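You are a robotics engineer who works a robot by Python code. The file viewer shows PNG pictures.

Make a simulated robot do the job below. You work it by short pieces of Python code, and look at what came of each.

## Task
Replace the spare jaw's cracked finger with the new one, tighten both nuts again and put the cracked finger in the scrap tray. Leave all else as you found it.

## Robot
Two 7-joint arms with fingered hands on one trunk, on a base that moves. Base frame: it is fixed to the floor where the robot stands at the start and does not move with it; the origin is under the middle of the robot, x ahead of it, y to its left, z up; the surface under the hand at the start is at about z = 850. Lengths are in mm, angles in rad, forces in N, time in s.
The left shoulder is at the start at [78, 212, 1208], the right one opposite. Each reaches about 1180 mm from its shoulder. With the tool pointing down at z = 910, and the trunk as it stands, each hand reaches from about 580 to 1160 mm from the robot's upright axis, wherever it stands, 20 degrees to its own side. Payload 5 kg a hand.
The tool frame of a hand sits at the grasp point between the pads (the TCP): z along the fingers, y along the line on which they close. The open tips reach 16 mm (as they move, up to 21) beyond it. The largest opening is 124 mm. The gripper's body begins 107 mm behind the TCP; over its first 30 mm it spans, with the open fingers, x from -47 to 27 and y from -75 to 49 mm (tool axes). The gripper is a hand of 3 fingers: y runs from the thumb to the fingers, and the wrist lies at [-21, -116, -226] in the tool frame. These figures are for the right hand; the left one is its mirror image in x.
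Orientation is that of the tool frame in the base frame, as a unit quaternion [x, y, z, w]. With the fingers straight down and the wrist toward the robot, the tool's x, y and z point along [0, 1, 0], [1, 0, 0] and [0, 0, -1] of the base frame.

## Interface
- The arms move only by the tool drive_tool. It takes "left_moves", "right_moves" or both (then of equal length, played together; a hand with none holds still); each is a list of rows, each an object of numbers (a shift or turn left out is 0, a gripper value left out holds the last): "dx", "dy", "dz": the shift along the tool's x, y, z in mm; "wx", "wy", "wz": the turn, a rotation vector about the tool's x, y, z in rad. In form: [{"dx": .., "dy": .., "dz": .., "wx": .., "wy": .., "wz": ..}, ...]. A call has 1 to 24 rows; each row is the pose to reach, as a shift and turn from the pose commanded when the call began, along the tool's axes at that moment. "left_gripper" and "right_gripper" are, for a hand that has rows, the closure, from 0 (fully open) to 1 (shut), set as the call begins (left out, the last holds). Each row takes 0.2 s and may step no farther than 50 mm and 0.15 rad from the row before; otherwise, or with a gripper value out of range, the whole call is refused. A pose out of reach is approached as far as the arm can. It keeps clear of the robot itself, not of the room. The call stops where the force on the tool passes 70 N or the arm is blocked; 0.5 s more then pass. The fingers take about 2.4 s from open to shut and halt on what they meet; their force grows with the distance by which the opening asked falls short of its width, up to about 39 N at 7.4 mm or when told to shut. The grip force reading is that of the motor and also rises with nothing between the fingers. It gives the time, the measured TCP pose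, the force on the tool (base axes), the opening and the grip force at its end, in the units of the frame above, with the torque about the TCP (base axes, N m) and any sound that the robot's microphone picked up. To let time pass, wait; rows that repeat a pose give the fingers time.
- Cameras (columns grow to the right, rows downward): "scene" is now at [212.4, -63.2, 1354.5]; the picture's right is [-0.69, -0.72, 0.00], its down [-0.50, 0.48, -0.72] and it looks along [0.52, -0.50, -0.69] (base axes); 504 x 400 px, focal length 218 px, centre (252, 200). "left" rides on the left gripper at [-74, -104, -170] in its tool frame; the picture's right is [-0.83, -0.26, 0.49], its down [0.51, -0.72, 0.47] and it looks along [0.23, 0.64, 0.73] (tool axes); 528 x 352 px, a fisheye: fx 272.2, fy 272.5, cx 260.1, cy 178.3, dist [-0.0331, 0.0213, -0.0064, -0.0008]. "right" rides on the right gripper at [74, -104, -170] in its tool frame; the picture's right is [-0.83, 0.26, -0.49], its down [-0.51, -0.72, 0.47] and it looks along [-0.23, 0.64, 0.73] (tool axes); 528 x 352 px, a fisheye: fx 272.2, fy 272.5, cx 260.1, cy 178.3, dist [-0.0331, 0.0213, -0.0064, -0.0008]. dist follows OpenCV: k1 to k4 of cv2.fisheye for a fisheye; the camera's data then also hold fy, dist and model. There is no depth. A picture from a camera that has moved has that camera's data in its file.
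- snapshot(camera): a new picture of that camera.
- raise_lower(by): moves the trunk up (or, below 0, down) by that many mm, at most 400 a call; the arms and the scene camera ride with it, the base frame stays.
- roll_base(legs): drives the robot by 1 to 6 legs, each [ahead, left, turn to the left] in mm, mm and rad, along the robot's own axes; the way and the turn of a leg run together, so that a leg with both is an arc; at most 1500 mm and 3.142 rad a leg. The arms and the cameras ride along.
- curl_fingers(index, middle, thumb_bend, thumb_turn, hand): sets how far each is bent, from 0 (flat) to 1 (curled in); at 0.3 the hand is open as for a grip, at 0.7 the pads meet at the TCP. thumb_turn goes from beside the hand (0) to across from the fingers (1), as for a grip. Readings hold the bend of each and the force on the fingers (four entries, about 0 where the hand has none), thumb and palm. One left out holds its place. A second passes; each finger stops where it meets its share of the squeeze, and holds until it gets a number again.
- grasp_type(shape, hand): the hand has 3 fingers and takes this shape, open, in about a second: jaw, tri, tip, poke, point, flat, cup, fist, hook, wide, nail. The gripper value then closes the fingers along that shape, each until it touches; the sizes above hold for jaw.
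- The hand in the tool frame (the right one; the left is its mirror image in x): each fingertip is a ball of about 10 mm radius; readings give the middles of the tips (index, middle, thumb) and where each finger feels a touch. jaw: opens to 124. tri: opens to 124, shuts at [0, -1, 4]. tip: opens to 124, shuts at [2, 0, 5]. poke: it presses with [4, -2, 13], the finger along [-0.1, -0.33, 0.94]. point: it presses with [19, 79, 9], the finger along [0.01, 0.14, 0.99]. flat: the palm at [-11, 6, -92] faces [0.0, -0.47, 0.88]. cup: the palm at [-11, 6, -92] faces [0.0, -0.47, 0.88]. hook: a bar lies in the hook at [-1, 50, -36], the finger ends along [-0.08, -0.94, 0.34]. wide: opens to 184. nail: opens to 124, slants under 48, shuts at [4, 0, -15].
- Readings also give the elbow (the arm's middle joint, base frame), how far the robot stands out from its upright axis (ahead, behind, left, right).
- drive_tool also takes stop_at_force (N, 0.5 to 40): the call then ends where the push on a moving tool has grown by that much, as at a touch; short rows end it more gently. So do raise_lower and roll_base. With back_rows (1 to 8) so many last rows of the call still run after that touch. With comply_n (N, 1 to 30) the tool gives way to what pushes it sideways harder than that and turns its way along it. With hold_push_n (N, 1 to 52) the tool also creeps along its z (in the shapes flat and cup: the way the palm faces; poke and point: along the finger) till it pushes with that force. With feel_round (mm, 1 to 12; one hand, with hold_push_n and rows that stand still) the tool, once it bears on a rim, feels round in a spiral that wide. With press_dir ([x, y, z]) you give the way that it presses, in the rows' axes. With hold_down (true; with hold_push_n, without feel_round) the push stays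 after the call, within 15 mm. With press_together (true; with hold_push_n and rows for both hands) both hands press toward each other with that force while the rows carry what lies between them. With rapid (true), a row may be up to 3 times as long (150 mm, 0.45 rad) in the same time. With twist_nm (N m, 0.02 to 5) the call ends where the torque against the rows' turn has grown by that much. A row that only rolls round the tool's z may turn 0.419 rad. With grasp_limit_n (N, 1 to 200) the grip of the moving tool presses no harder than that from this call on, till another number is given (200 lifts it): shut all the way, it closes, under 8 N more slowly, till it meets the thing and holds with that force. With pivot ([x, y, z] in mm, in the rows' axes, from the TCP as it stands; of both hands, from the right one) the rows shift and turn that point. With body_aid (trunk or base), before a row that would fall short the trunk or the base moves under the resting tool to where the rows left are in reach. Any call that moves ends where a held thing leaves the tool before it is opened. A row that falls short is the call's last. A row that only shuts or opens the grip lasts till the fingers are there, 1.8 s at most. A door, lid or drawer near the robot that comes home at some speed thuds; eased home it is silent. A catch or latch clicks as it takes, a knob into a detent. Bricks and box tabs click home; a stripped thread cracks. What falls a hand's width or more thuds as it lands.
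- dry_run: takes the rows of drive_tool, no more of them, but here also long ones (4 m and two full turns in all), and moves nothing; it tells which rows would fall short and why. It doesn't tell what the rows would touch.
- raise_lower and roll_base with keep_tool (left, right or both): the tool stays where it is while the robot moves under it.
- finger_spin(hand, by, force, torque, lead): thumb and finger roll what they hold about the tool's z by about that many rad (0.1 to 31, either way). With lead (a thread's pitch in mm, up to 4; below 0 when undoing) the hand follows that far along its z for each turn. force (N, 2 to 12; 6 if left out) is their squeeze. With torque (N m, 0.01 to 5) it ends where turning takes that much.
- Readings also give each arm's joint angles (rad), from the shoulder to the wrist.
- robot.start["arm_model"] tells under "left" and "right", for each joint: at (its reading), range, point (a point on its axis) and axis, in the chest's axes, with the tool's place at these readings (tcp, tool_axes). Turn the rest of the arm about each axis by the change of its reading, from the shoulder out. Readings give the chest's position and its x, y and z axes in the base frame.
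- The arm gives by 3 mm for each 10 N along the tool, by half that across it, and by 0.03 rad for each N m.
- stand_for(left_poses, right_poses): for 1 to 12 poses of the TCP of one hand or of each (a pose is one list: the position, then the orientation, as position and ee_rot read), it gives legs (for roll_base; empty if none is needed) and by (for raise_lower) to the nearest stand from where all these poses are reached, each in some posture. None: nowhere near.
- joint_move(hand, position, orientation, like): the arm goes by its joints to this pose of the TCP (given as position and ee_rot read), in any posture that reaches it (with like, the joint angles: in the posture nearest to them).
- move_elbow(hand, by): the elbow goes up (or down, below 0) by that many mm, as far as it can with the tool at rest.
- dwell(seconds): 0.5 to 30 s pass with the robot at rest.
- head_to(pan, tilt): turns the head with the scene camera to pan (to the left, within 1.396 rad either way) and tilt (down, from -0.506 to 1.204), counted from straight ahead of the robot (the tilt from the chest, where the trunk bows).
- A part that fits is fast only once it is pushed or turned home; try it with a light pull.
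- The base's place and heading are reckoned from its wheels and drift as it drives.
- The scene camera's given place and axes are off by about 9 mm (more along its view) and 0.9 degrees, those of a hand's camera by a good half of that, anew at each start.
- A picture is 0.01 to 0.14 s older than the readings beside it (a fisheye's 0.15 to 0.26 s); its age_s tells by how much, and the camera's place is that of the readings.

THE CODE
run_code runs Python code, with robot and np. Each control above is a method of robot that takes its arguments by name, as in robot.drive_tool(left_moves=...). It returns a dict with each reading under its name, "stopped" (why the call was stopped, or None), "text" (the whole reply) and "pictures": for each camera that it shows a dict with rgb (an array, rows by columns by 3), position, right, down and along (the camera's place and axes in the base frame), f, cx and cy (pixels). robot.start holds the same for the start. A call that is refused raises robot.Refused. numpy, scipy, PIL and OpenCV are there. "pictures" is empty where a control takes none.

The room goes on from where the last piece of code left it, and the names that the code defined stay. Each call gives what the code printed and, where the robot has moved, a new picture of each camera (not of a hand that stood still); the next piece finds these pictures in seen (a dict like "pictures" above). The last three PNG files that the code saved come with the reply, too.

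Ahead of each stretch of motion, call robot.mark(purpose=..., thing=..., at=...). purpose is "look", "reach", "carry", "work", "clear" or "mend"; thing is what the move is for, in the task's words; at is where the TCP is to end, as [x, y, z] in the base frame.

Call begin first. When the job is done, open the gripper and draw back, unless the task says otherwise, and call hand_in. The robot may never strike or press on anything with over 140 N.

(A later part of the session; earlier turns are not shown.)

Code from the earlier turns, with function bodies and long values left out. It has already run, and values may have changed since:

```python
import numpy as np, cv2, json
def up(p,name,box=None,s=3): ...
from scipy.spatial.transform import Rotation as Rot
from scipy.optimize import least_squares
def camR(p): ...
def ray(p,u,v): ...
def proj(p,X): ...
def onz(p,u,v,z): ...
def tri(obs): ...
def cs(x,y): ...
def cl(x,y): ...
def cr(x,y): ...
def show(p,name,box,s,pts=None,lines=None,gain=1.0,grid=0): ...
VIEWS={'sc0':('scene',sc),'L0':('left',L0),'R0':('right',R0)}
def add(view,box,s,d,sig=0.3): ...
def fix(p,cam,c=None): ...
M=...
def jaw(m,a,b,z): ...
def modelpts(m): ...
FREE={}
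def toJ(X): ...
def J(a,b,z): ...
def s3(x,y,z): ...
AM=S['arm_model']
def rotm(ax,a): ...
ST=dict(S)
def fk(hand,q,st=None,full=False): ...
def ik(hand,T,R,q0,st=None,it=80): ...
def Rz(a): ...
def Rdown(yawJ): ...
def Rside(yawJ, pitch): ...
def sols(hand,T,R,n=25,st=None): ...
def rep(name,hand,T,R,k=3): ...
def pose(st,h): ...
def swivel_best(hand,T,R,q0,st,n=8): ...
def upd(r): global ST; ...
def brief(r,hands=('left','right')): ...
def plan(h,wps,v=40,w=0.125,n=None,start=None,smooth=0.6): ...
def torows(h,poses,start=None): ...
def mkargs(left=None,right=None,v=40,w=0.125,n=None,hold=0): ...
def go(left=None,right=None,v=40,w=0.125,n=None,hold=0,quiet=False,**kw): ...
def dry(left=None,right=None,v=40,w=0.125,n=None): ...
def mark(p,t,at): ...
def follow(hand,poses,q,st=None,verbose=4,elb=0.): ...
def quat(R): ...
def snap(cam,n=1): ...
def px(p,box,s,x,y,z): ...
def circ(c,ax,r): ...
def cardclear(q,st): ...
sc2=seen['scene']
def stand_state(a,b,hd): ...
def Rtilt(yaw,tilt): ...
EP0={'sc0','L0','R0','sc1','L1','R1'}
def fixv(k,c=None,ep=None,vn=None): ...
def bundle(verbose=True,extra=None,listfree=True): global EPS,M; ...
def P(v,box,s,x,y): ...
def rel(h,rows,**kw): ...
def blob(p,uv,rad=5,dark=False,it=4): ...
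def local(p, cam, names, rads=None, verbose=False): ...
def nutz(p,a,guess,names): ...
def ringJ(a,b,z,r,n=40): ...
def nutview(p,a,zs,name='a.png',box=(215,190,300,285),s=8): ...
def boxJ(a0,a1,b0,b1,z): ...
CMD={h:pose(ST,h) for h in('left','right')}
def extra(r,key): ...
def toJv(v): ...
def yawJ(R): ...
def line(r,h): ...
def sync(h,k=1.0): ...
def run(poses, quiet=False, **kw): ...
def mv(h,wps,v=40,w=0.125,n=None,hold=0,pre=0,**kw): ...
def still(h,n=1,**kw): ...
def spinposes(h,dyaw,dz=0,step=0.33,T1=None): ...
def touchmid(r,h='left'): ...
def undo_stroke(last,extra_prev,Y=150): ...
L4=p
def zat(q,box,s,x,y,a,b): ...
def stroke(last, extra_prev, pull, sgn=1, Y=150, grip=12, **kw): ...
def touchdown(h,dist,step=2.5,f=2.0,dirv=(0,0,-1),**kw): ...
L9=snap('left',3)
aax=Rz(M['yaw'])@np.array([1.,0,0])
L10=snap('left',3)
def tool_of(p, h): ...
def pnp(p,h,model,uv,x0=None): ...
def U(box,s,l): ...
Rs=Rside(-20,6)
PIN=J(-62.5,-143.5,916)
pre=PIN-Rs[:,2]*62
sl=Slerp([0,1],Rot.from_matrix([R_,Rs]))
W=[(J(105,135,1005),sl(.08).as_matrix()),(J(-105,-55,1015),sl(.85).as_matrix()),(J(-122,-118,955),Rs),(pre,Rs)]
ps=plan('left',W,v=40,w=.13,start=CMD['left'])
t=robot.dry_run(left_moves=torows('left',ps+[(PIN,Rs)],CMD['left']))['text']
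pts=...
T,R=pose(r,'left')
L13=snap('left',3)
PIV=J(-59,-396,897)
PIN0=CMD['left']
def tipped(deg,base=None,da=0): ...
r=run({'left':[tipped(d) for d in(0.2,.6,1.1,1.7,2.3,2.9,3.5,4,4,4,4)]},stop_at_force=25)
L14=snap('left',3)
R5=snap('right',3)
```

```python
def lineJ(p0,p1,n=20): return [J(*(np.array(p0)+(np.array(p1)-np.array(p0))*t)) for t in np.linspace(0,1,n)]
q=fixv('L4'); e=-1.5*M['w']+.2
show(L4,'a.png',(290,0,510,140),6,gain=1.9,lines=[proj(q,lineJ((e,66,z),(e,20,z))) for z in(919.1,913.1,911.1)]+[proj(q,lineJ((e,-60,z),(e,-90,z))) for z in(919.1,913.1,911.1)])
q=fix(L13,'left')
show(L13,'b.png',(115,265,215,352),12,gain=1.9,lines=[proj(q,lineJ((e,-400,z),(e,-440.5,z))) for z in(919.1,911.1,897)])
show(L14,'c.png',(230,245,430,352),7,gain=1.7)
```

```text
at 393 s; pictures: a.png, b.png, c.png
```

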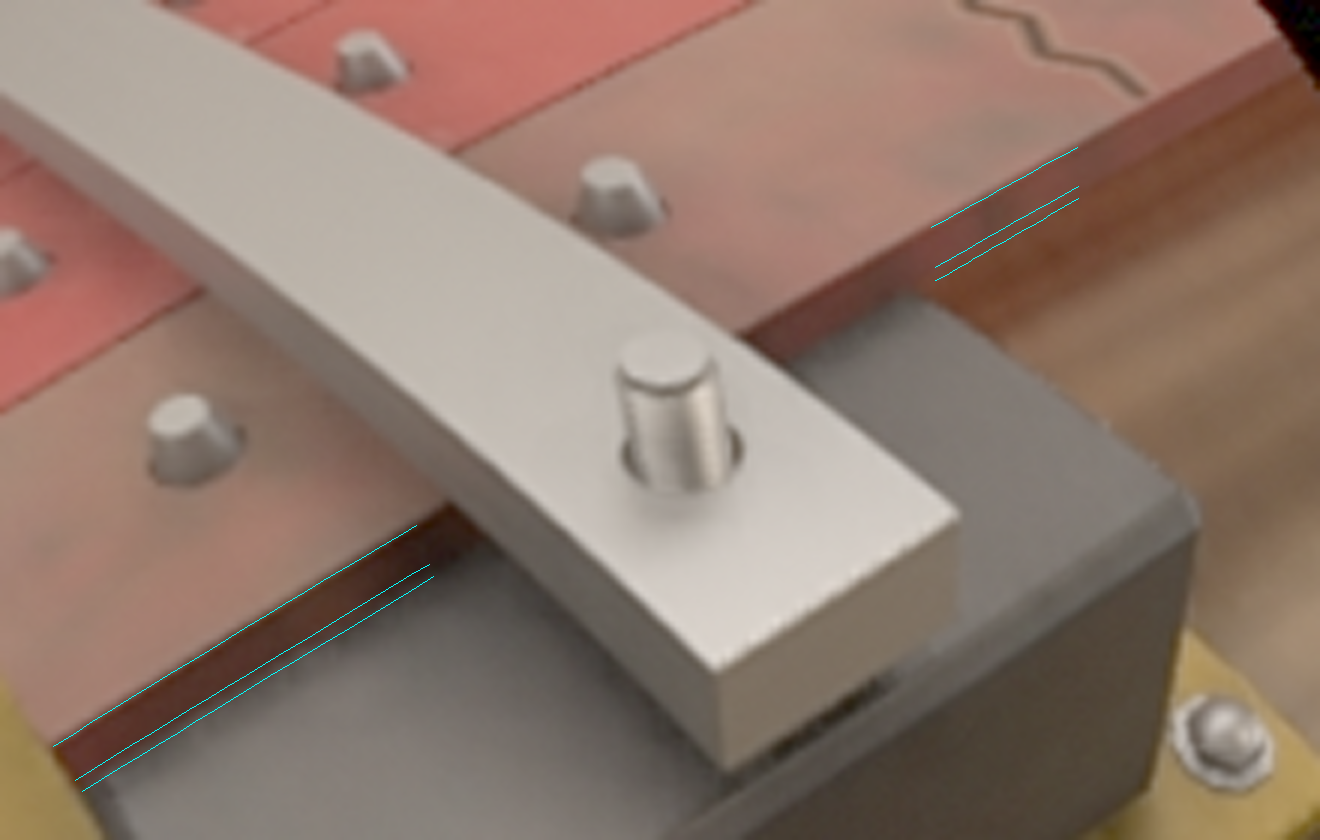

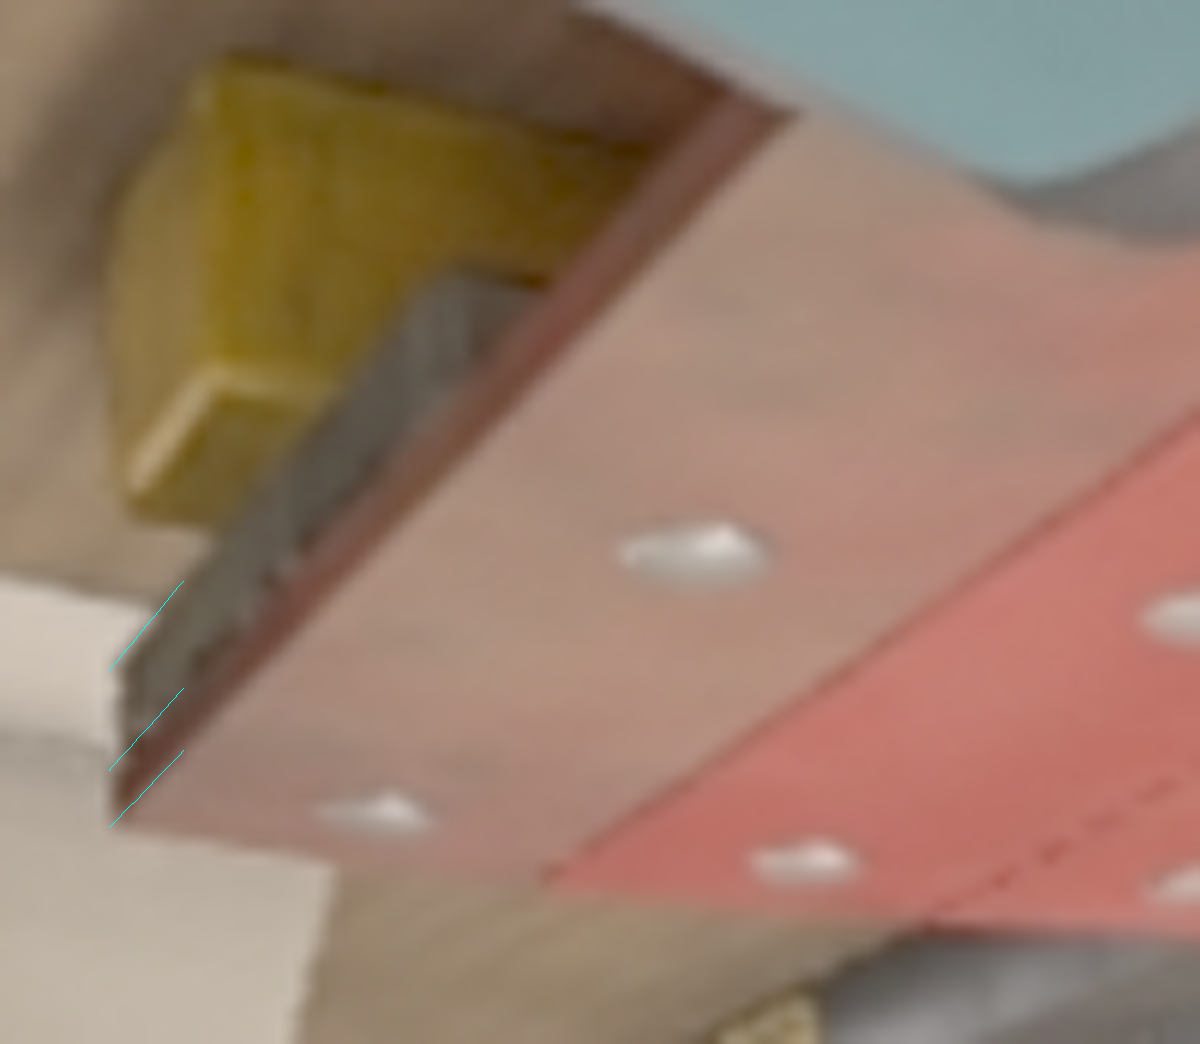

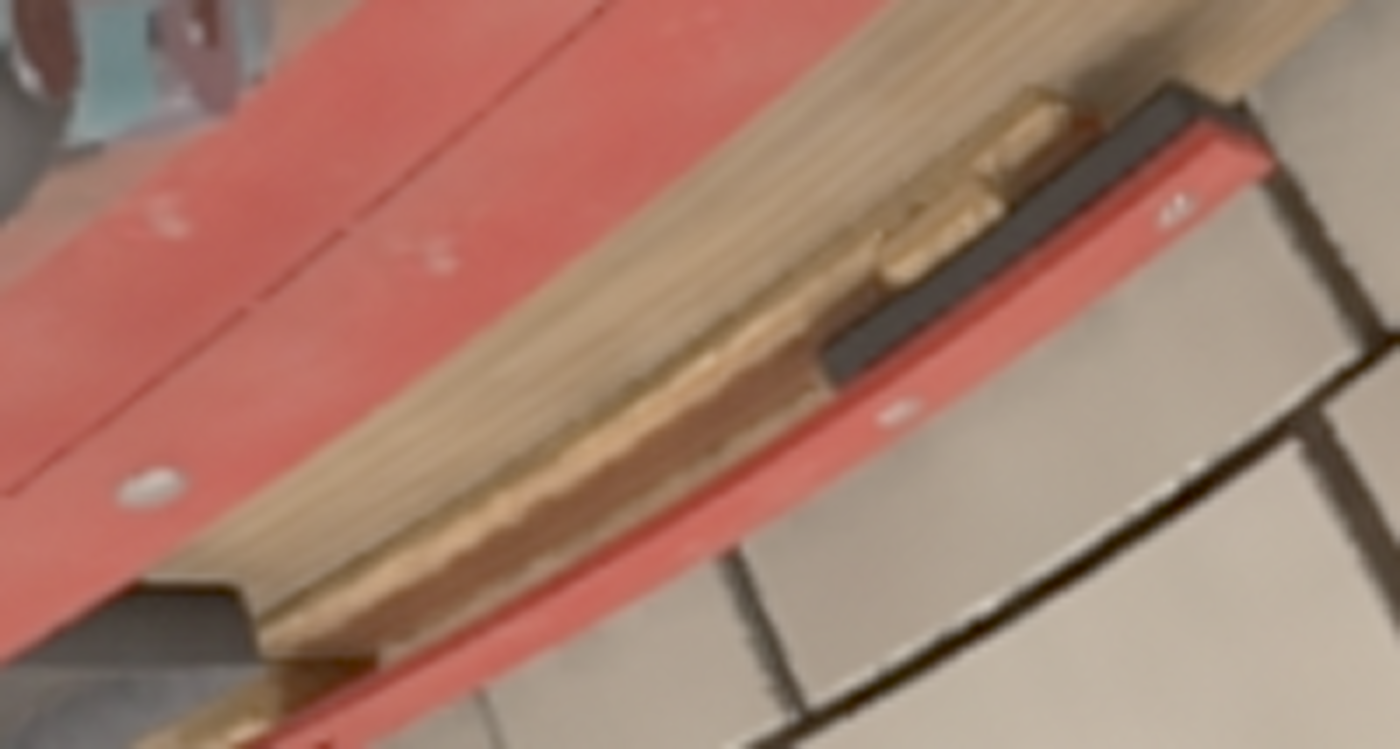

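```python
VIEWS['sc2']=('scene',sc2); EP0.add('sc2')
show(sc2,'a.png',(300,120,430,240),9,gain=1.1)
def cardlines(a,z): return lineJ((a,-545,z),(a,-975,z))
q1_,q2_=fixv('sc1'),fixv('sc2')
o,d=ray(q1_,355+9.2-.5,85+20.8-.5); print([toJ(o+d*t) for t in(715,730,745)])
show(sc2,'a.png',(300,120,430,240),9,gain=1.1,pts=proj(q2_,[o+d*t for t in range(680,800,15)]))
show(L9,'b.png',(120,0,300,130),7,gain=1.5,lines=[proj(fix(L9,'left'),boxJ(152,275,-518,-1090,851)),proj(fix(L9,'left'),boxJ(152,275,-518,-1090,881))])
show(L10,'c.png',(140,0,220,70),14,gain=1.5,lines=[proj(fix(L10,'left'),boxJ(152,275,-518,-1090,881))])
```

```text
[array([ -34.5, -530.6, 1121. ]), array([ -25.4, -541.6, 1116.4]), array([ -16.2, -552.5, 1111.8])]
at 393 s; pictures: a.png, b.png, c.png
```

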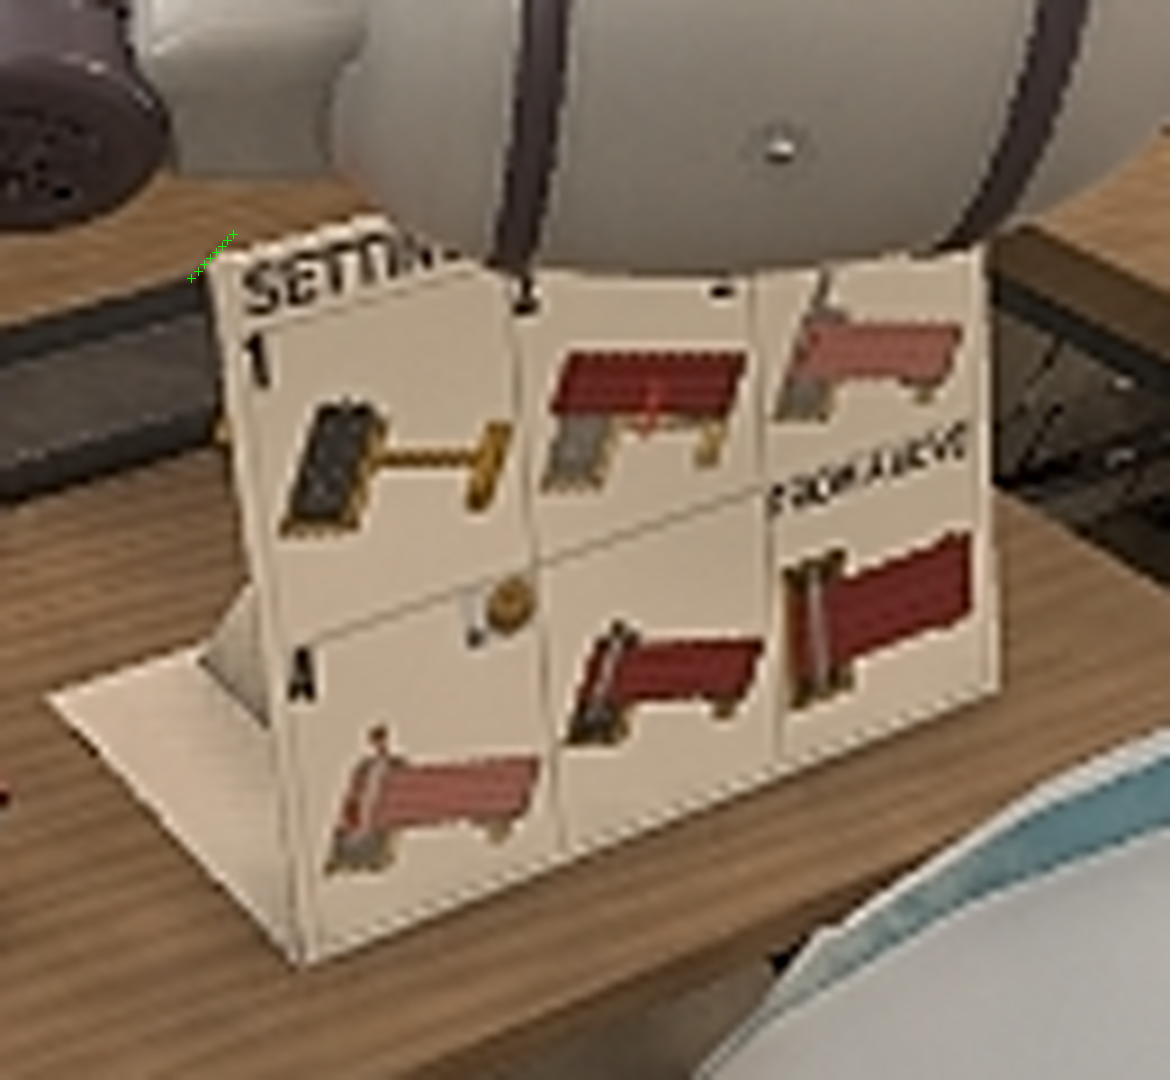

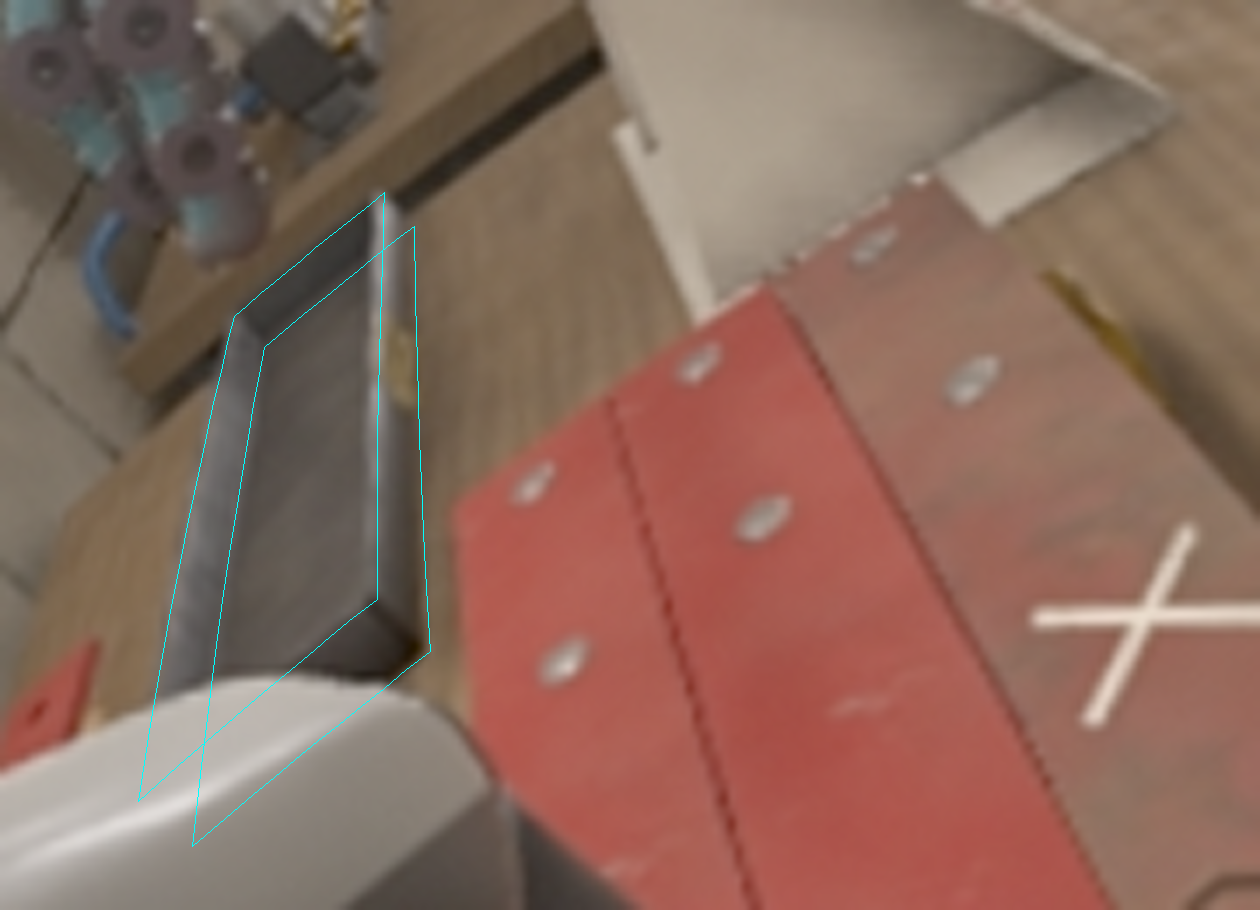

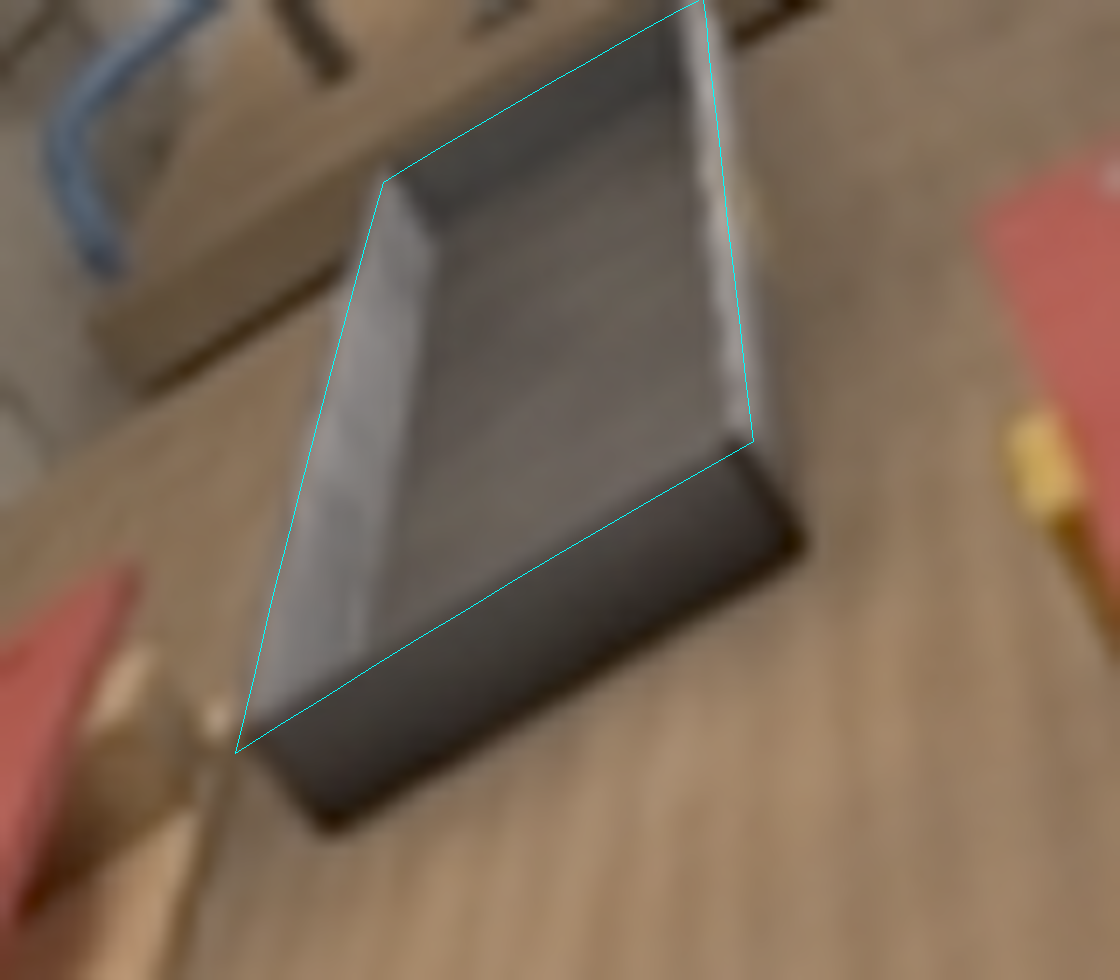

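```python
def armgap(q,st=None):
    T,R,p,a=fk('right',q,st,True); d=(p[4]-p[5])/np.linalg.norm(p[4]-p[5]); best=1e9
    sp=[(p[5]+d*s,r) for s,r in[(40,48),(70,48),(100,56),(130,62),(170,64),(210,62),(260,50),(300,50)]]+[(p[5]+a[5]*s,48) for s in(-25,0,25)]+[(p[3],65),((p[3]+p[4])/2,58),(T+R@[74,-104,-175],30)]
    for c,r_ in sp:
        x=toJ(c); db=max(0,x[1]+540,-980-x[1]); A=np.array([-178,851.]);B_=np.array([-25,1117.]); t=np.clip((x[[0,2]]-A)@(B_-A)/((B_-A)@(B_-A)),0,1)
        best=min(best,np.hypot(np.linalg.norm(x[[0,2]]-A-t*(B_-A)),db)-r_)
    return best
def selfmotion(hand,T,R,q0,n=60,step=0.06,sgn=1):
    lo,hi=np.array(AM[hand]['range']).T; q,ok=ik(hand,T,R,q0); out=[]; prev=None
    for i in range(n):
        if not ok or min((q-lo).min(),(hi-q).min())<0.02: break
        out.append(q.copy()); t,r_,p,a=fk(hand,q,None,True)
        Jm=np.array([np.r_[np.cross(a[k],t-p[k])/300,a[k]] for k in range(7)]).T; nv=np.linalg.svd(Jm)[2][-1]
        if prev is None:
            if (fk(hand,q+nv*.01,None,True)[2][3][2]-p[3][2])*sgn<0: nv=-nv
        elif nv@prev<0: nv=-nv
        prev=nv; q,ok=ik(hand,T,R,q+nv*step,None,10)
    return out
for tl,z in((0,870),(12,876),(18,879)):
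    print('tilt',tl)
    for q0 in([1.2,1.1,-1.3,1.2,1.4,-.7,.2],[-.3,1.5,.2,1.2,1.4,-.5,.2]):
        o=selfmotion('right',J(215,-850,z),Rtilt(0,tl),q0,120)
        for q in o[::max(1,len(o)//5)]+o[-1:]: print('   gap %.0f'%armgap(q),np.round(q,2).tolist(),toJ(fk('right',q,None,True)[2][3]))
        print()
```

```text
tilt 0
   gap -29 [1.08, 1.34, -1.3, 1.2, 1.45, -0.5, 0.2] [-304.2 -876.9 1278.8]
   gap -23 [1.26, 1.35, -1.53, 1.2, 1.5, -0.46, 0.21] [-296.9 -875.6 1294.1]
   gap -18 [1.43, 1.34, -1.77, 1.2, 1.55, -0.42, 0.21] [-289.2 -873.2 1308.7]
   gap -12 [1.6, 1.33, -2.0, 1.2, 1.61, -0.37, 0.21] [-280.6 -869.6 1323.9]
   gap -6 [1.77, 1.31, -2.23, 1.2, 1.7, -0.32, 0.2] [-270.1 -864.1 1340.1]
   gap 1 [1.91, 1.27, -2.45, 1.2, 1.82, -0.26, 0.16] [-257.4 -856.  1358. ]
   gap 4 [1.96, 1.25, -2.53, 1.2, 1.88, -0.24, 0.13] [-251.8 -852.  1365.2]


tilt 12
   gap -2 [1.17, 1.25, -1.29, 1.06, 1.53, -0.8, 0.05] [-268.8 -852.6 1268.1]
   gap 7 [1.33, 1.26, -1.53, 1.06, 1.62, -0.74, 0.05] [-261.7 -851.7 1286.9]
   gap 15 [1.48, 1.26, -1.76, 1.06, 1.71, -0.69, 0.05] [-253.7 -849.1 1304.9]
   gap 24 [1.64, 1.24, -1.99, 1.06, 1.81, -0.64, 0.03] [-244.8 -844.7 1322.9]
   gap 33 [1.77, 1.21, -2.22, 1.06, 1.93, -0.58, 0.0] [-234.1 -837.8 1341.3]
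   gap 41 [1.89, 1.17, -2.44, 1.06, 2.08, -0.52, -0.05] [-221.6 -828.  1360.1]
   gap 44 [1.93, 1.15, -2.52, 1.06, 2.14, -0.5, -0.08] [-216.2 -823.2 1367.4]


tilt 18
   gap 10 [1.23, 1.19, -1.3, 0.96, 1.55, -0.93, -0.0] [-246.3 -834.8 1262.9]
   gap 19 [1.37, 1.2, -1.54, 0.96, 1.65, -0.88, -0.0] [-239.4 -834.2 1282.8]
   gap 28 [1.51, 1.2, -1.77, 0.96, 1.76, -0.82, -0.01] [-231.5 -831.4 1301.8]
   gap 38 [1.64, 1.18, -2.0, 0.96, 1.88, -0.77, -0.03] [-222.5 -826.4 1320.6]
   gap 47 [1.76, 1.15, -2.23, 0.96, 2.02, -0.71, -0.07] [-212.  -818.7 1339.3]
   gap 57 [1.87, 1.11, -2.45, 0.96, 2.18, -0.65, -0.12] [-199.8 -808.  1357.6]
   gap 61 [1.9, 1.09, -2.53, 0.96, 2.25, -0.63, -0.15] [-194.5 -802.8 1364.5]
at 393 s; pictures: none, as the robot has not moved
```

```python
sync('right')
def take(deg,b,depth,hover=0,da=0,yaw=0):
    Q=rotm(aax,np.radians(deg)); return (PIV+Q@(J(-59.1+da,b,915.1-depth+hover)-PIV),Q@Rdown(yaw))
n=10
pr=plan('right',[take(11,-244,4,40,-1)],n=n,start=CMD['right'])
s_=np.sin(np.linspace(0,np.pi/2,n+1)[1:])**2
pl=[tipped(4+7.5*x,da=-2*x) for x in s_]
t=robot.dry_run(left_moves=torows('left',pl+[pl[-1]],CMD['left']),right_moves=torows('right',pr+[take(11,-244,4,0,-1)],CMD['right']))['text']; print(t[:400])
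if t.startswith('every row'):
    mark('reach','cracked finger',take(11,-244,4)[0])
    r=run({'left':pl+[pl[-1]]*3,'right':pr+[pr[-1]]*3},right_gripper=0.33); print(r['right_fingertips'],np.round(r['right_joint angles'],2).tolist())
    L15=snap('left',3); R6=snap('right',3); T,R=pose(ST,'right')
    show(L15,'a.png',(60,0,528,352),3,gain=1.3); show(R6,'b.png',(0,40,360,352),4,gain=1.2,pts=proj(fix(R6,'right'),[T+R@t for t in ST['right_fingertips']]))
```

```text
every row is in reach
left fingertips at the last pose, as now bent (base frame): [[558.0, -338.0, 954.0], [544.0, -355.0, 950.0], [552.0, -348.0, 975.0]]
right fingertips at the last pose, as now bent (base frame): [[591.0, -452.0, 938.0], [584.0, -475.0, 932.0], [453.0, -411.0, 938.0]]
t395 l J [ -63.6 -153.5  967.3] yaw 112.6 tilt [ 53.7 -17.6] F [  0.2  -1.8 -10.4] mF [0.2, -1.08, -11.03] Tq [0.03, 0.11, 0.0] w 3.5 g 24.9 touch [[-7.5, 7.6, 5.3], [16.6, 7.3, 3.5], [1.2, -1.1, 3.0]] elz 1104 
t395 r J [ -60.2 -259.5  979.5] yaw 0.1 tilt [-0.1 10.6] F [-0.   0.1  0.5] mF [0.07, -0.19, -0.01] Tq [-0.01, 0.02, -0.01] w 81.4 g 0.1 touch None elz 1177 
[[8.2, 50.8, 5.4], [-15.5, 50.4, 4.5], [0.1, -51.8, 4.4]] [1.08, 0.96, -1.25, 2.36, 0.47, -1.48, 1.64]
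at 395 s; pictures: scene, right, left, a.png, b.png
```

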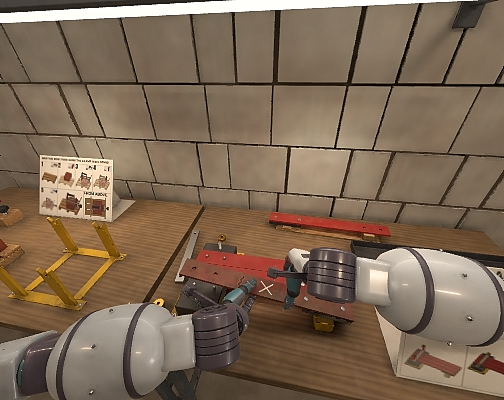

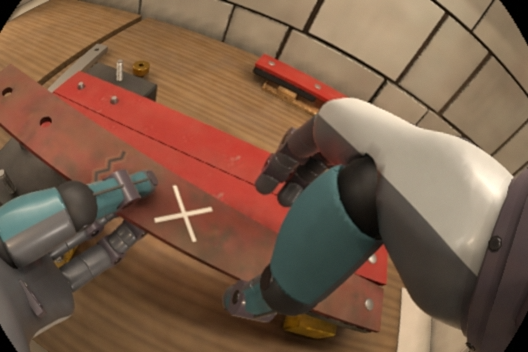

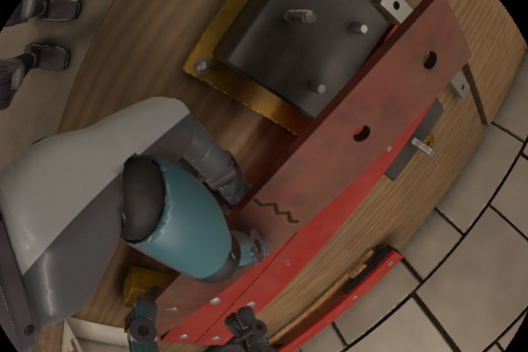

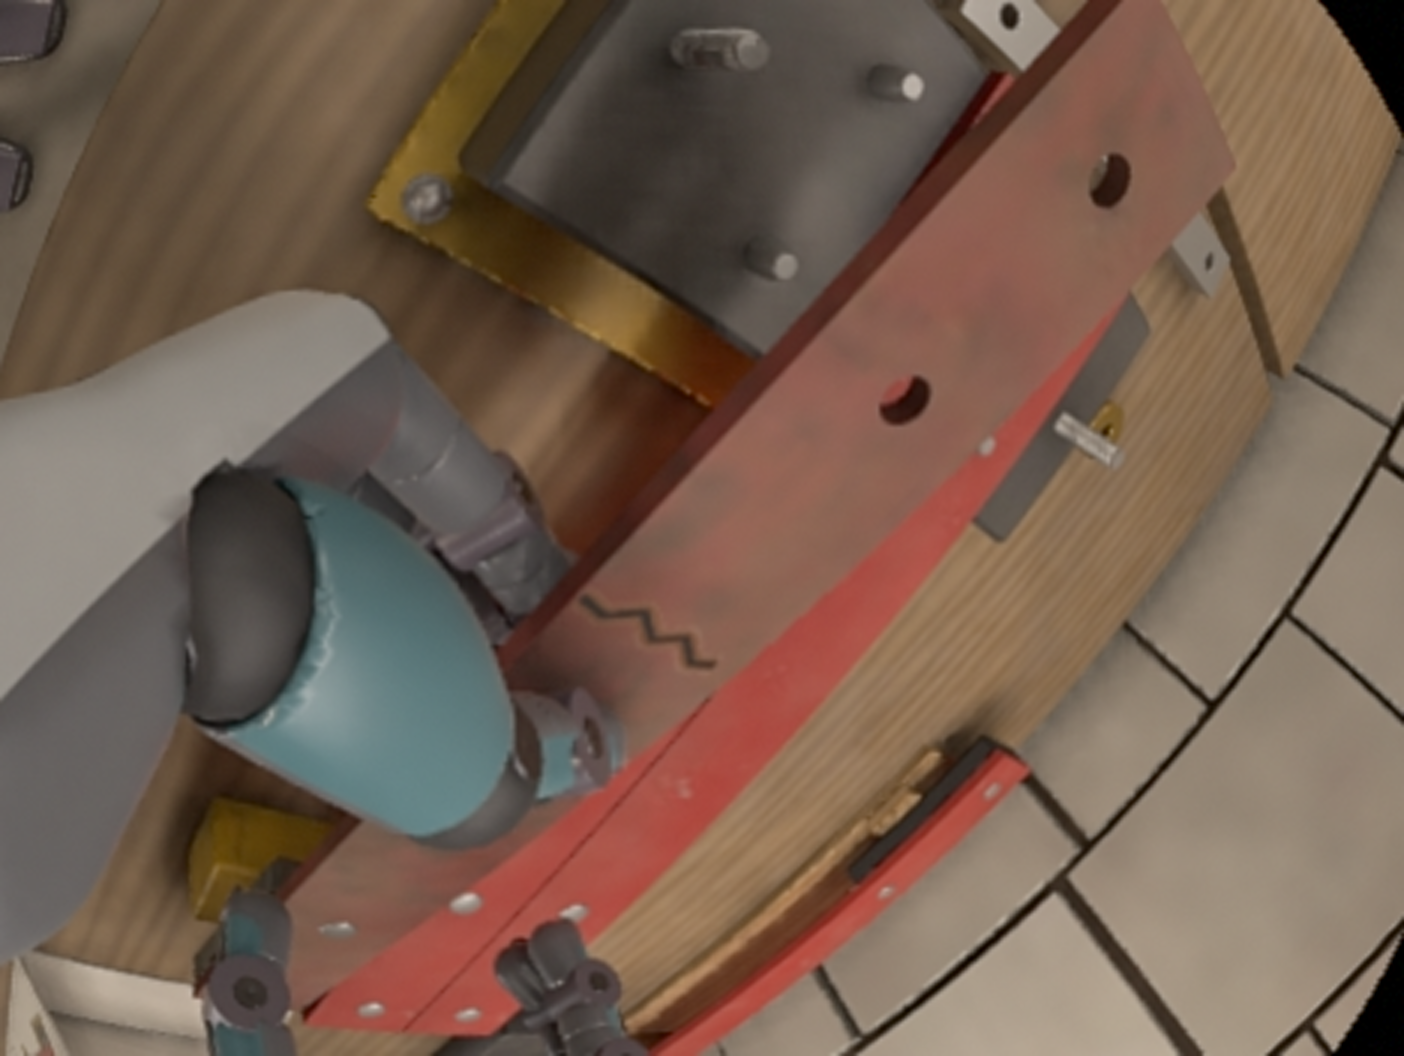

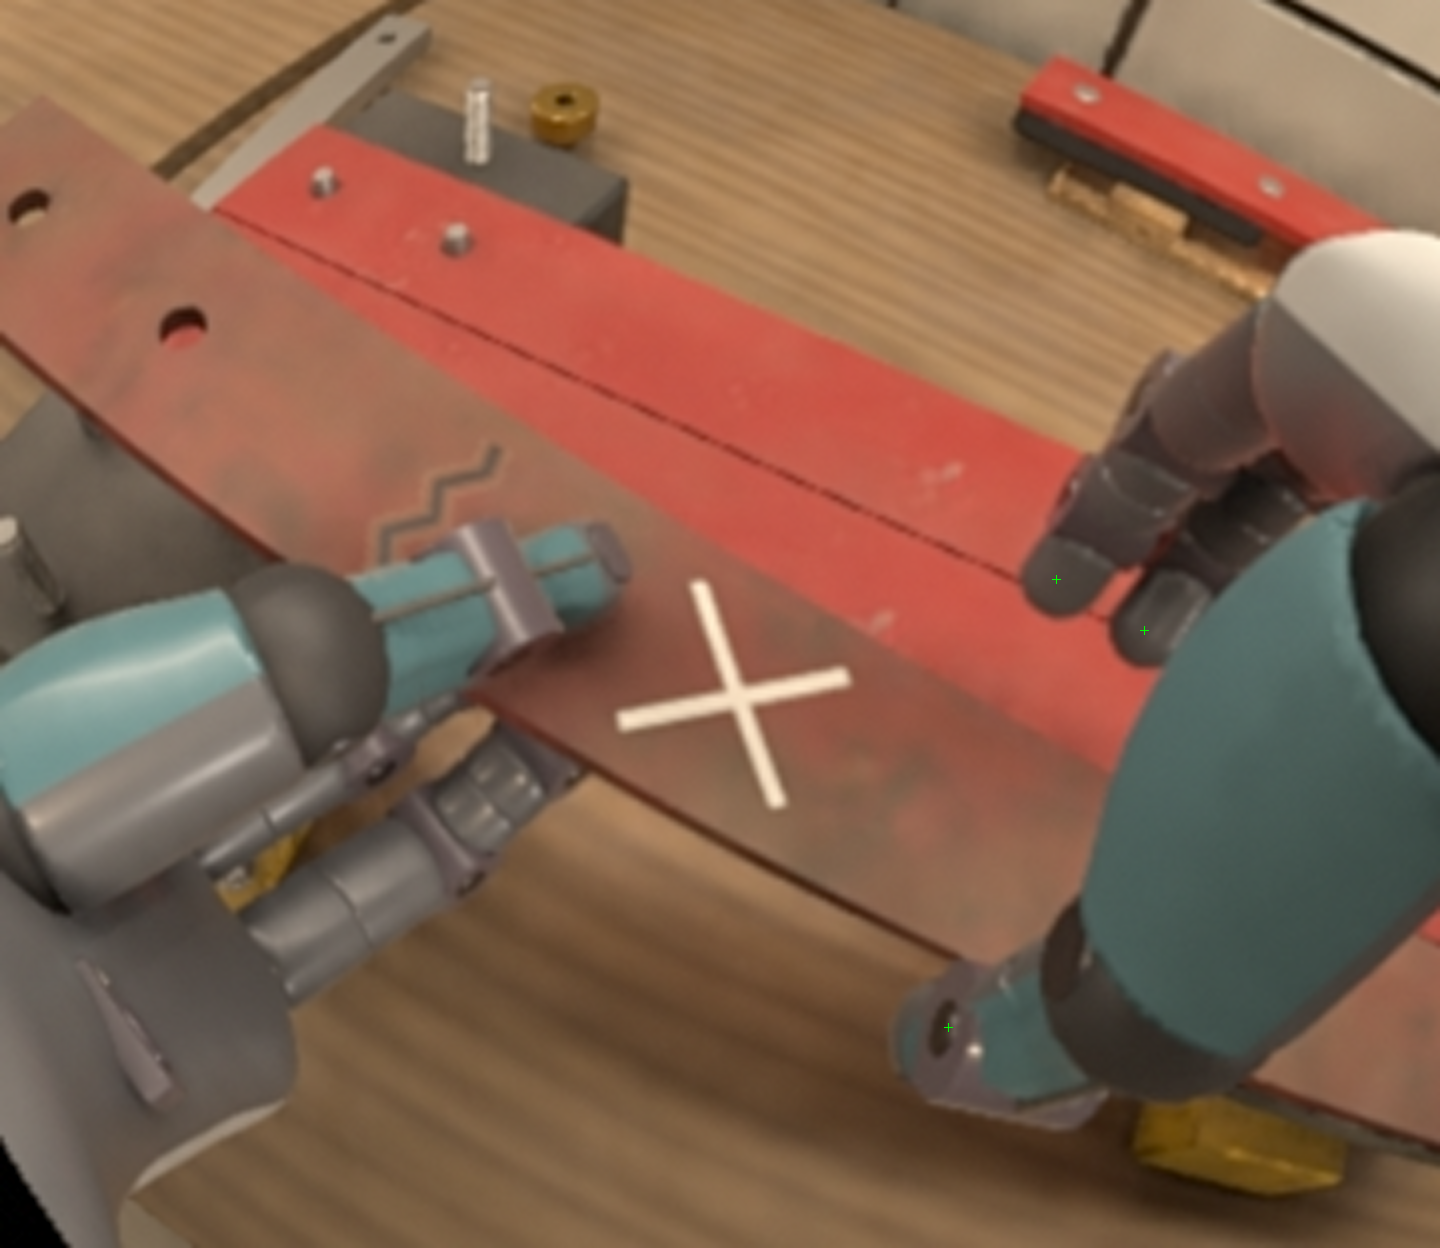

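```python
PM={'hL':(0,32.5,0),'hR':(0,-32.5,0),'X':(-0.9,-186.7,0.3),'r1':(0,-306.2,0.8),'r2':(0,-414.4,0.8),'rootN':(-29.3,66.1,0),'rootF':(29.3,66.1,0),'tipN':(-29.3,-440.5,0),'tipF':(29.3,-440.5,0)}
def platepts(x,pts): return (Rz(M['yaw'])@(Rot.from_rotvec(x[3:]).as_matrix()@np.array(pts,float).T)).T+J(*x[:3])
def fitplate(obs,x0,rollprior=None):
    def f(x):
        r=[(proj(q,platepts(x,[PM[n]]))[0]-uv)/s for q,n,uv,s in obs]
        if rollprior is not None: r.append([(x[4]-rollprior[0])/rollprior[1]])
        return np.concatenate(r)
    s=least_squares(f,x0,x_scale=[1,1,1,.01,.01,.01])
    print('plate at holes',s.x[:3],'rot deg',np.round(np.degrees(s.x[3:]),2).tolist(),'res',[(n,np.round(proj(q,platepts(s.x,[PM[n]]))[0]-uv,1).tolist()) for q,n,uv,_ in obs])
    return s.x
def ob(q,box,s,d,sig=.4): return [(q,n,np.array([box[0]+x/s-.5,box[1]+y/s-.5]),sig) for n,(x,y) in d.items()]
qL=fix(L15,'left'); qR=fix(R6,'right')
xp=fitplate(ob(qL,(60,0),3,{'hL':(1109,180),'hR':(905,399),'rootF':(1236,162),'r1':(338,929)})+ob(qR,(0,40),4,{'hL':(29,207),'hR':(183,328),'X':(738,697),'rootF':(43,95)}),[-60,-10,990,.19,0,0])
print([toJ(p) for p in platepts(xp,[(0,-246,-4),(0,-144,-4),(0,-396,-22)])], toJ(take(11,-246,0,0,-1)[0]))
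pts=modelpts(M); pts.update(FREE)
print({n:np.round(proj(qR,pts[n])[0]-uv,1).tolist() for _,n,uv,_ in ob(qR,(0,40),4,{'pinF_L':(321,177),'pinF_R':(455,234),'rootF':(320,127),'newriv1':(1086,94),'newriv2':(1270,186)})})
print({n:np.round(proj(qL,pts[n])[0]-uv,1).tolist() for _,n,uv,_ in ob(qL,(60,0),3,{'pinN_L':(909,86),'pinN_R':(783,265),'screwNR':(430,199),'rivM1':(465,903),'rivM2':(371,1010),'newriv1':(992,790),'newriv2':(886,891)})})
```

```text
plate at holes [-61.8 -14.9 997.4] rot deg [11.54, 0.9, 0.61] res [('hL', [0.1, 0.2]), ('hR', [0.5, -0.1]), ('rootF', [-0.8, 1.9]), ('r1', [0.9, 0.1]), ('hL', [-0.9, 0.6]), ('hR', [-1.0, 0.3]), ('X', [-0.7, 0.1]), ('rootF', [-0.3, 0.5])]
[array([ -59.6, -255.1,  944.3]), array([ -60.5, -155.2,  964.7]), array([ -58.6, -398.5,  896.6])] [ -60.1 -252.2  943.4]
{'pinF_L': [-0.1, -0.5], 'pinF_R': [-0.6, -0.6], 'rootF': [-1.2, -0.7], 'newriv1': [-0.6, -0.7], 'newriv2': [-0.4, -0.2]}
{'pinN_L': [2.3, -0.1], 'pinN_R': [2.4, -0.7], 'screwNR': [0.9, -0.9], 'rivM1': [1.0, -0.6], 'rivM2': [0.5, -0.6], 'newriv1': [0.5, -0.2], 'newriv2': [0.4, -0.3]}
at 395 s; pictures: none, as the robot has not moved
```

```python
Q=Rz(M['yaw'])@Rot.from_rotvec([xp[3],0,xp[5]*.7]).as_matrix()@Rz(-M['yaw'])
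Tg=platepts(xp,[(0,-243.5,-8.5)])[0]; Rg=Q@Rdown(0)
r=mv('right',[(Tg,Rg)],n=7,stop_at_force=4); assert not r['stopped']
r=still('right',right_gripper=1.0,grasp_limit_n=32); line(r,'left'); print(r['right_finger forces'],r['right_fingertips'])
L16=snap('left',3); R7=snap('right',3)
show(L16,'a.png',(90,220,330,352),6,gain=1.4); show(R7,'b.png',(130,100,360,352),5,gain=1.3)
```

```text
t398 r J [ -60.3 -253.1  941.1] yaw 0.2 tilt [-0.2 11.1] F [-0.1 -0.  -0.2]  Tq [0.02, 0.02, -0.01] w 81.4 g 0.1 touch None elz 1161 
t400 r J [ -60.2 -252.4  936.3] yaw 0.2 tilt [-0.4 11.1] F [-3.3  3.3 -4.2] mF [0.1, 0.51, -0.66] Tq [-0.01, 0.26, 0.0] w 44.3 g 32.1 touch [[8.8, 31.2, -9.5], [-16.6, 31.1, -8.9], [0.7, -25.8, -3.4]] elz 1160 
t400 l J [ -63.1 -154.6  969.4] yaw 111.4 tilt [ 53.6 -17.8] F [ 1.2 -5.1 -4.7] mF [-0.13, -3.52, -10.03] Tq [-0.02, -0.06, -0.09] w 4.9 g 25.3 touch [[-9.5, 6.0, 4.2], [15.4, 6.0, 3.8], [-0.3, -2.1, 4.4]] elz 1106 
[18.1, 5.2, 0.0, 0.1, 26.0, 0.0] [[8.4, 30.6, 4.6], [-16.0, 26.8, 3.0], [1.2, -30.9, 3.3]]
at 400 s; pictures: scene, right, a.png, b.png
```

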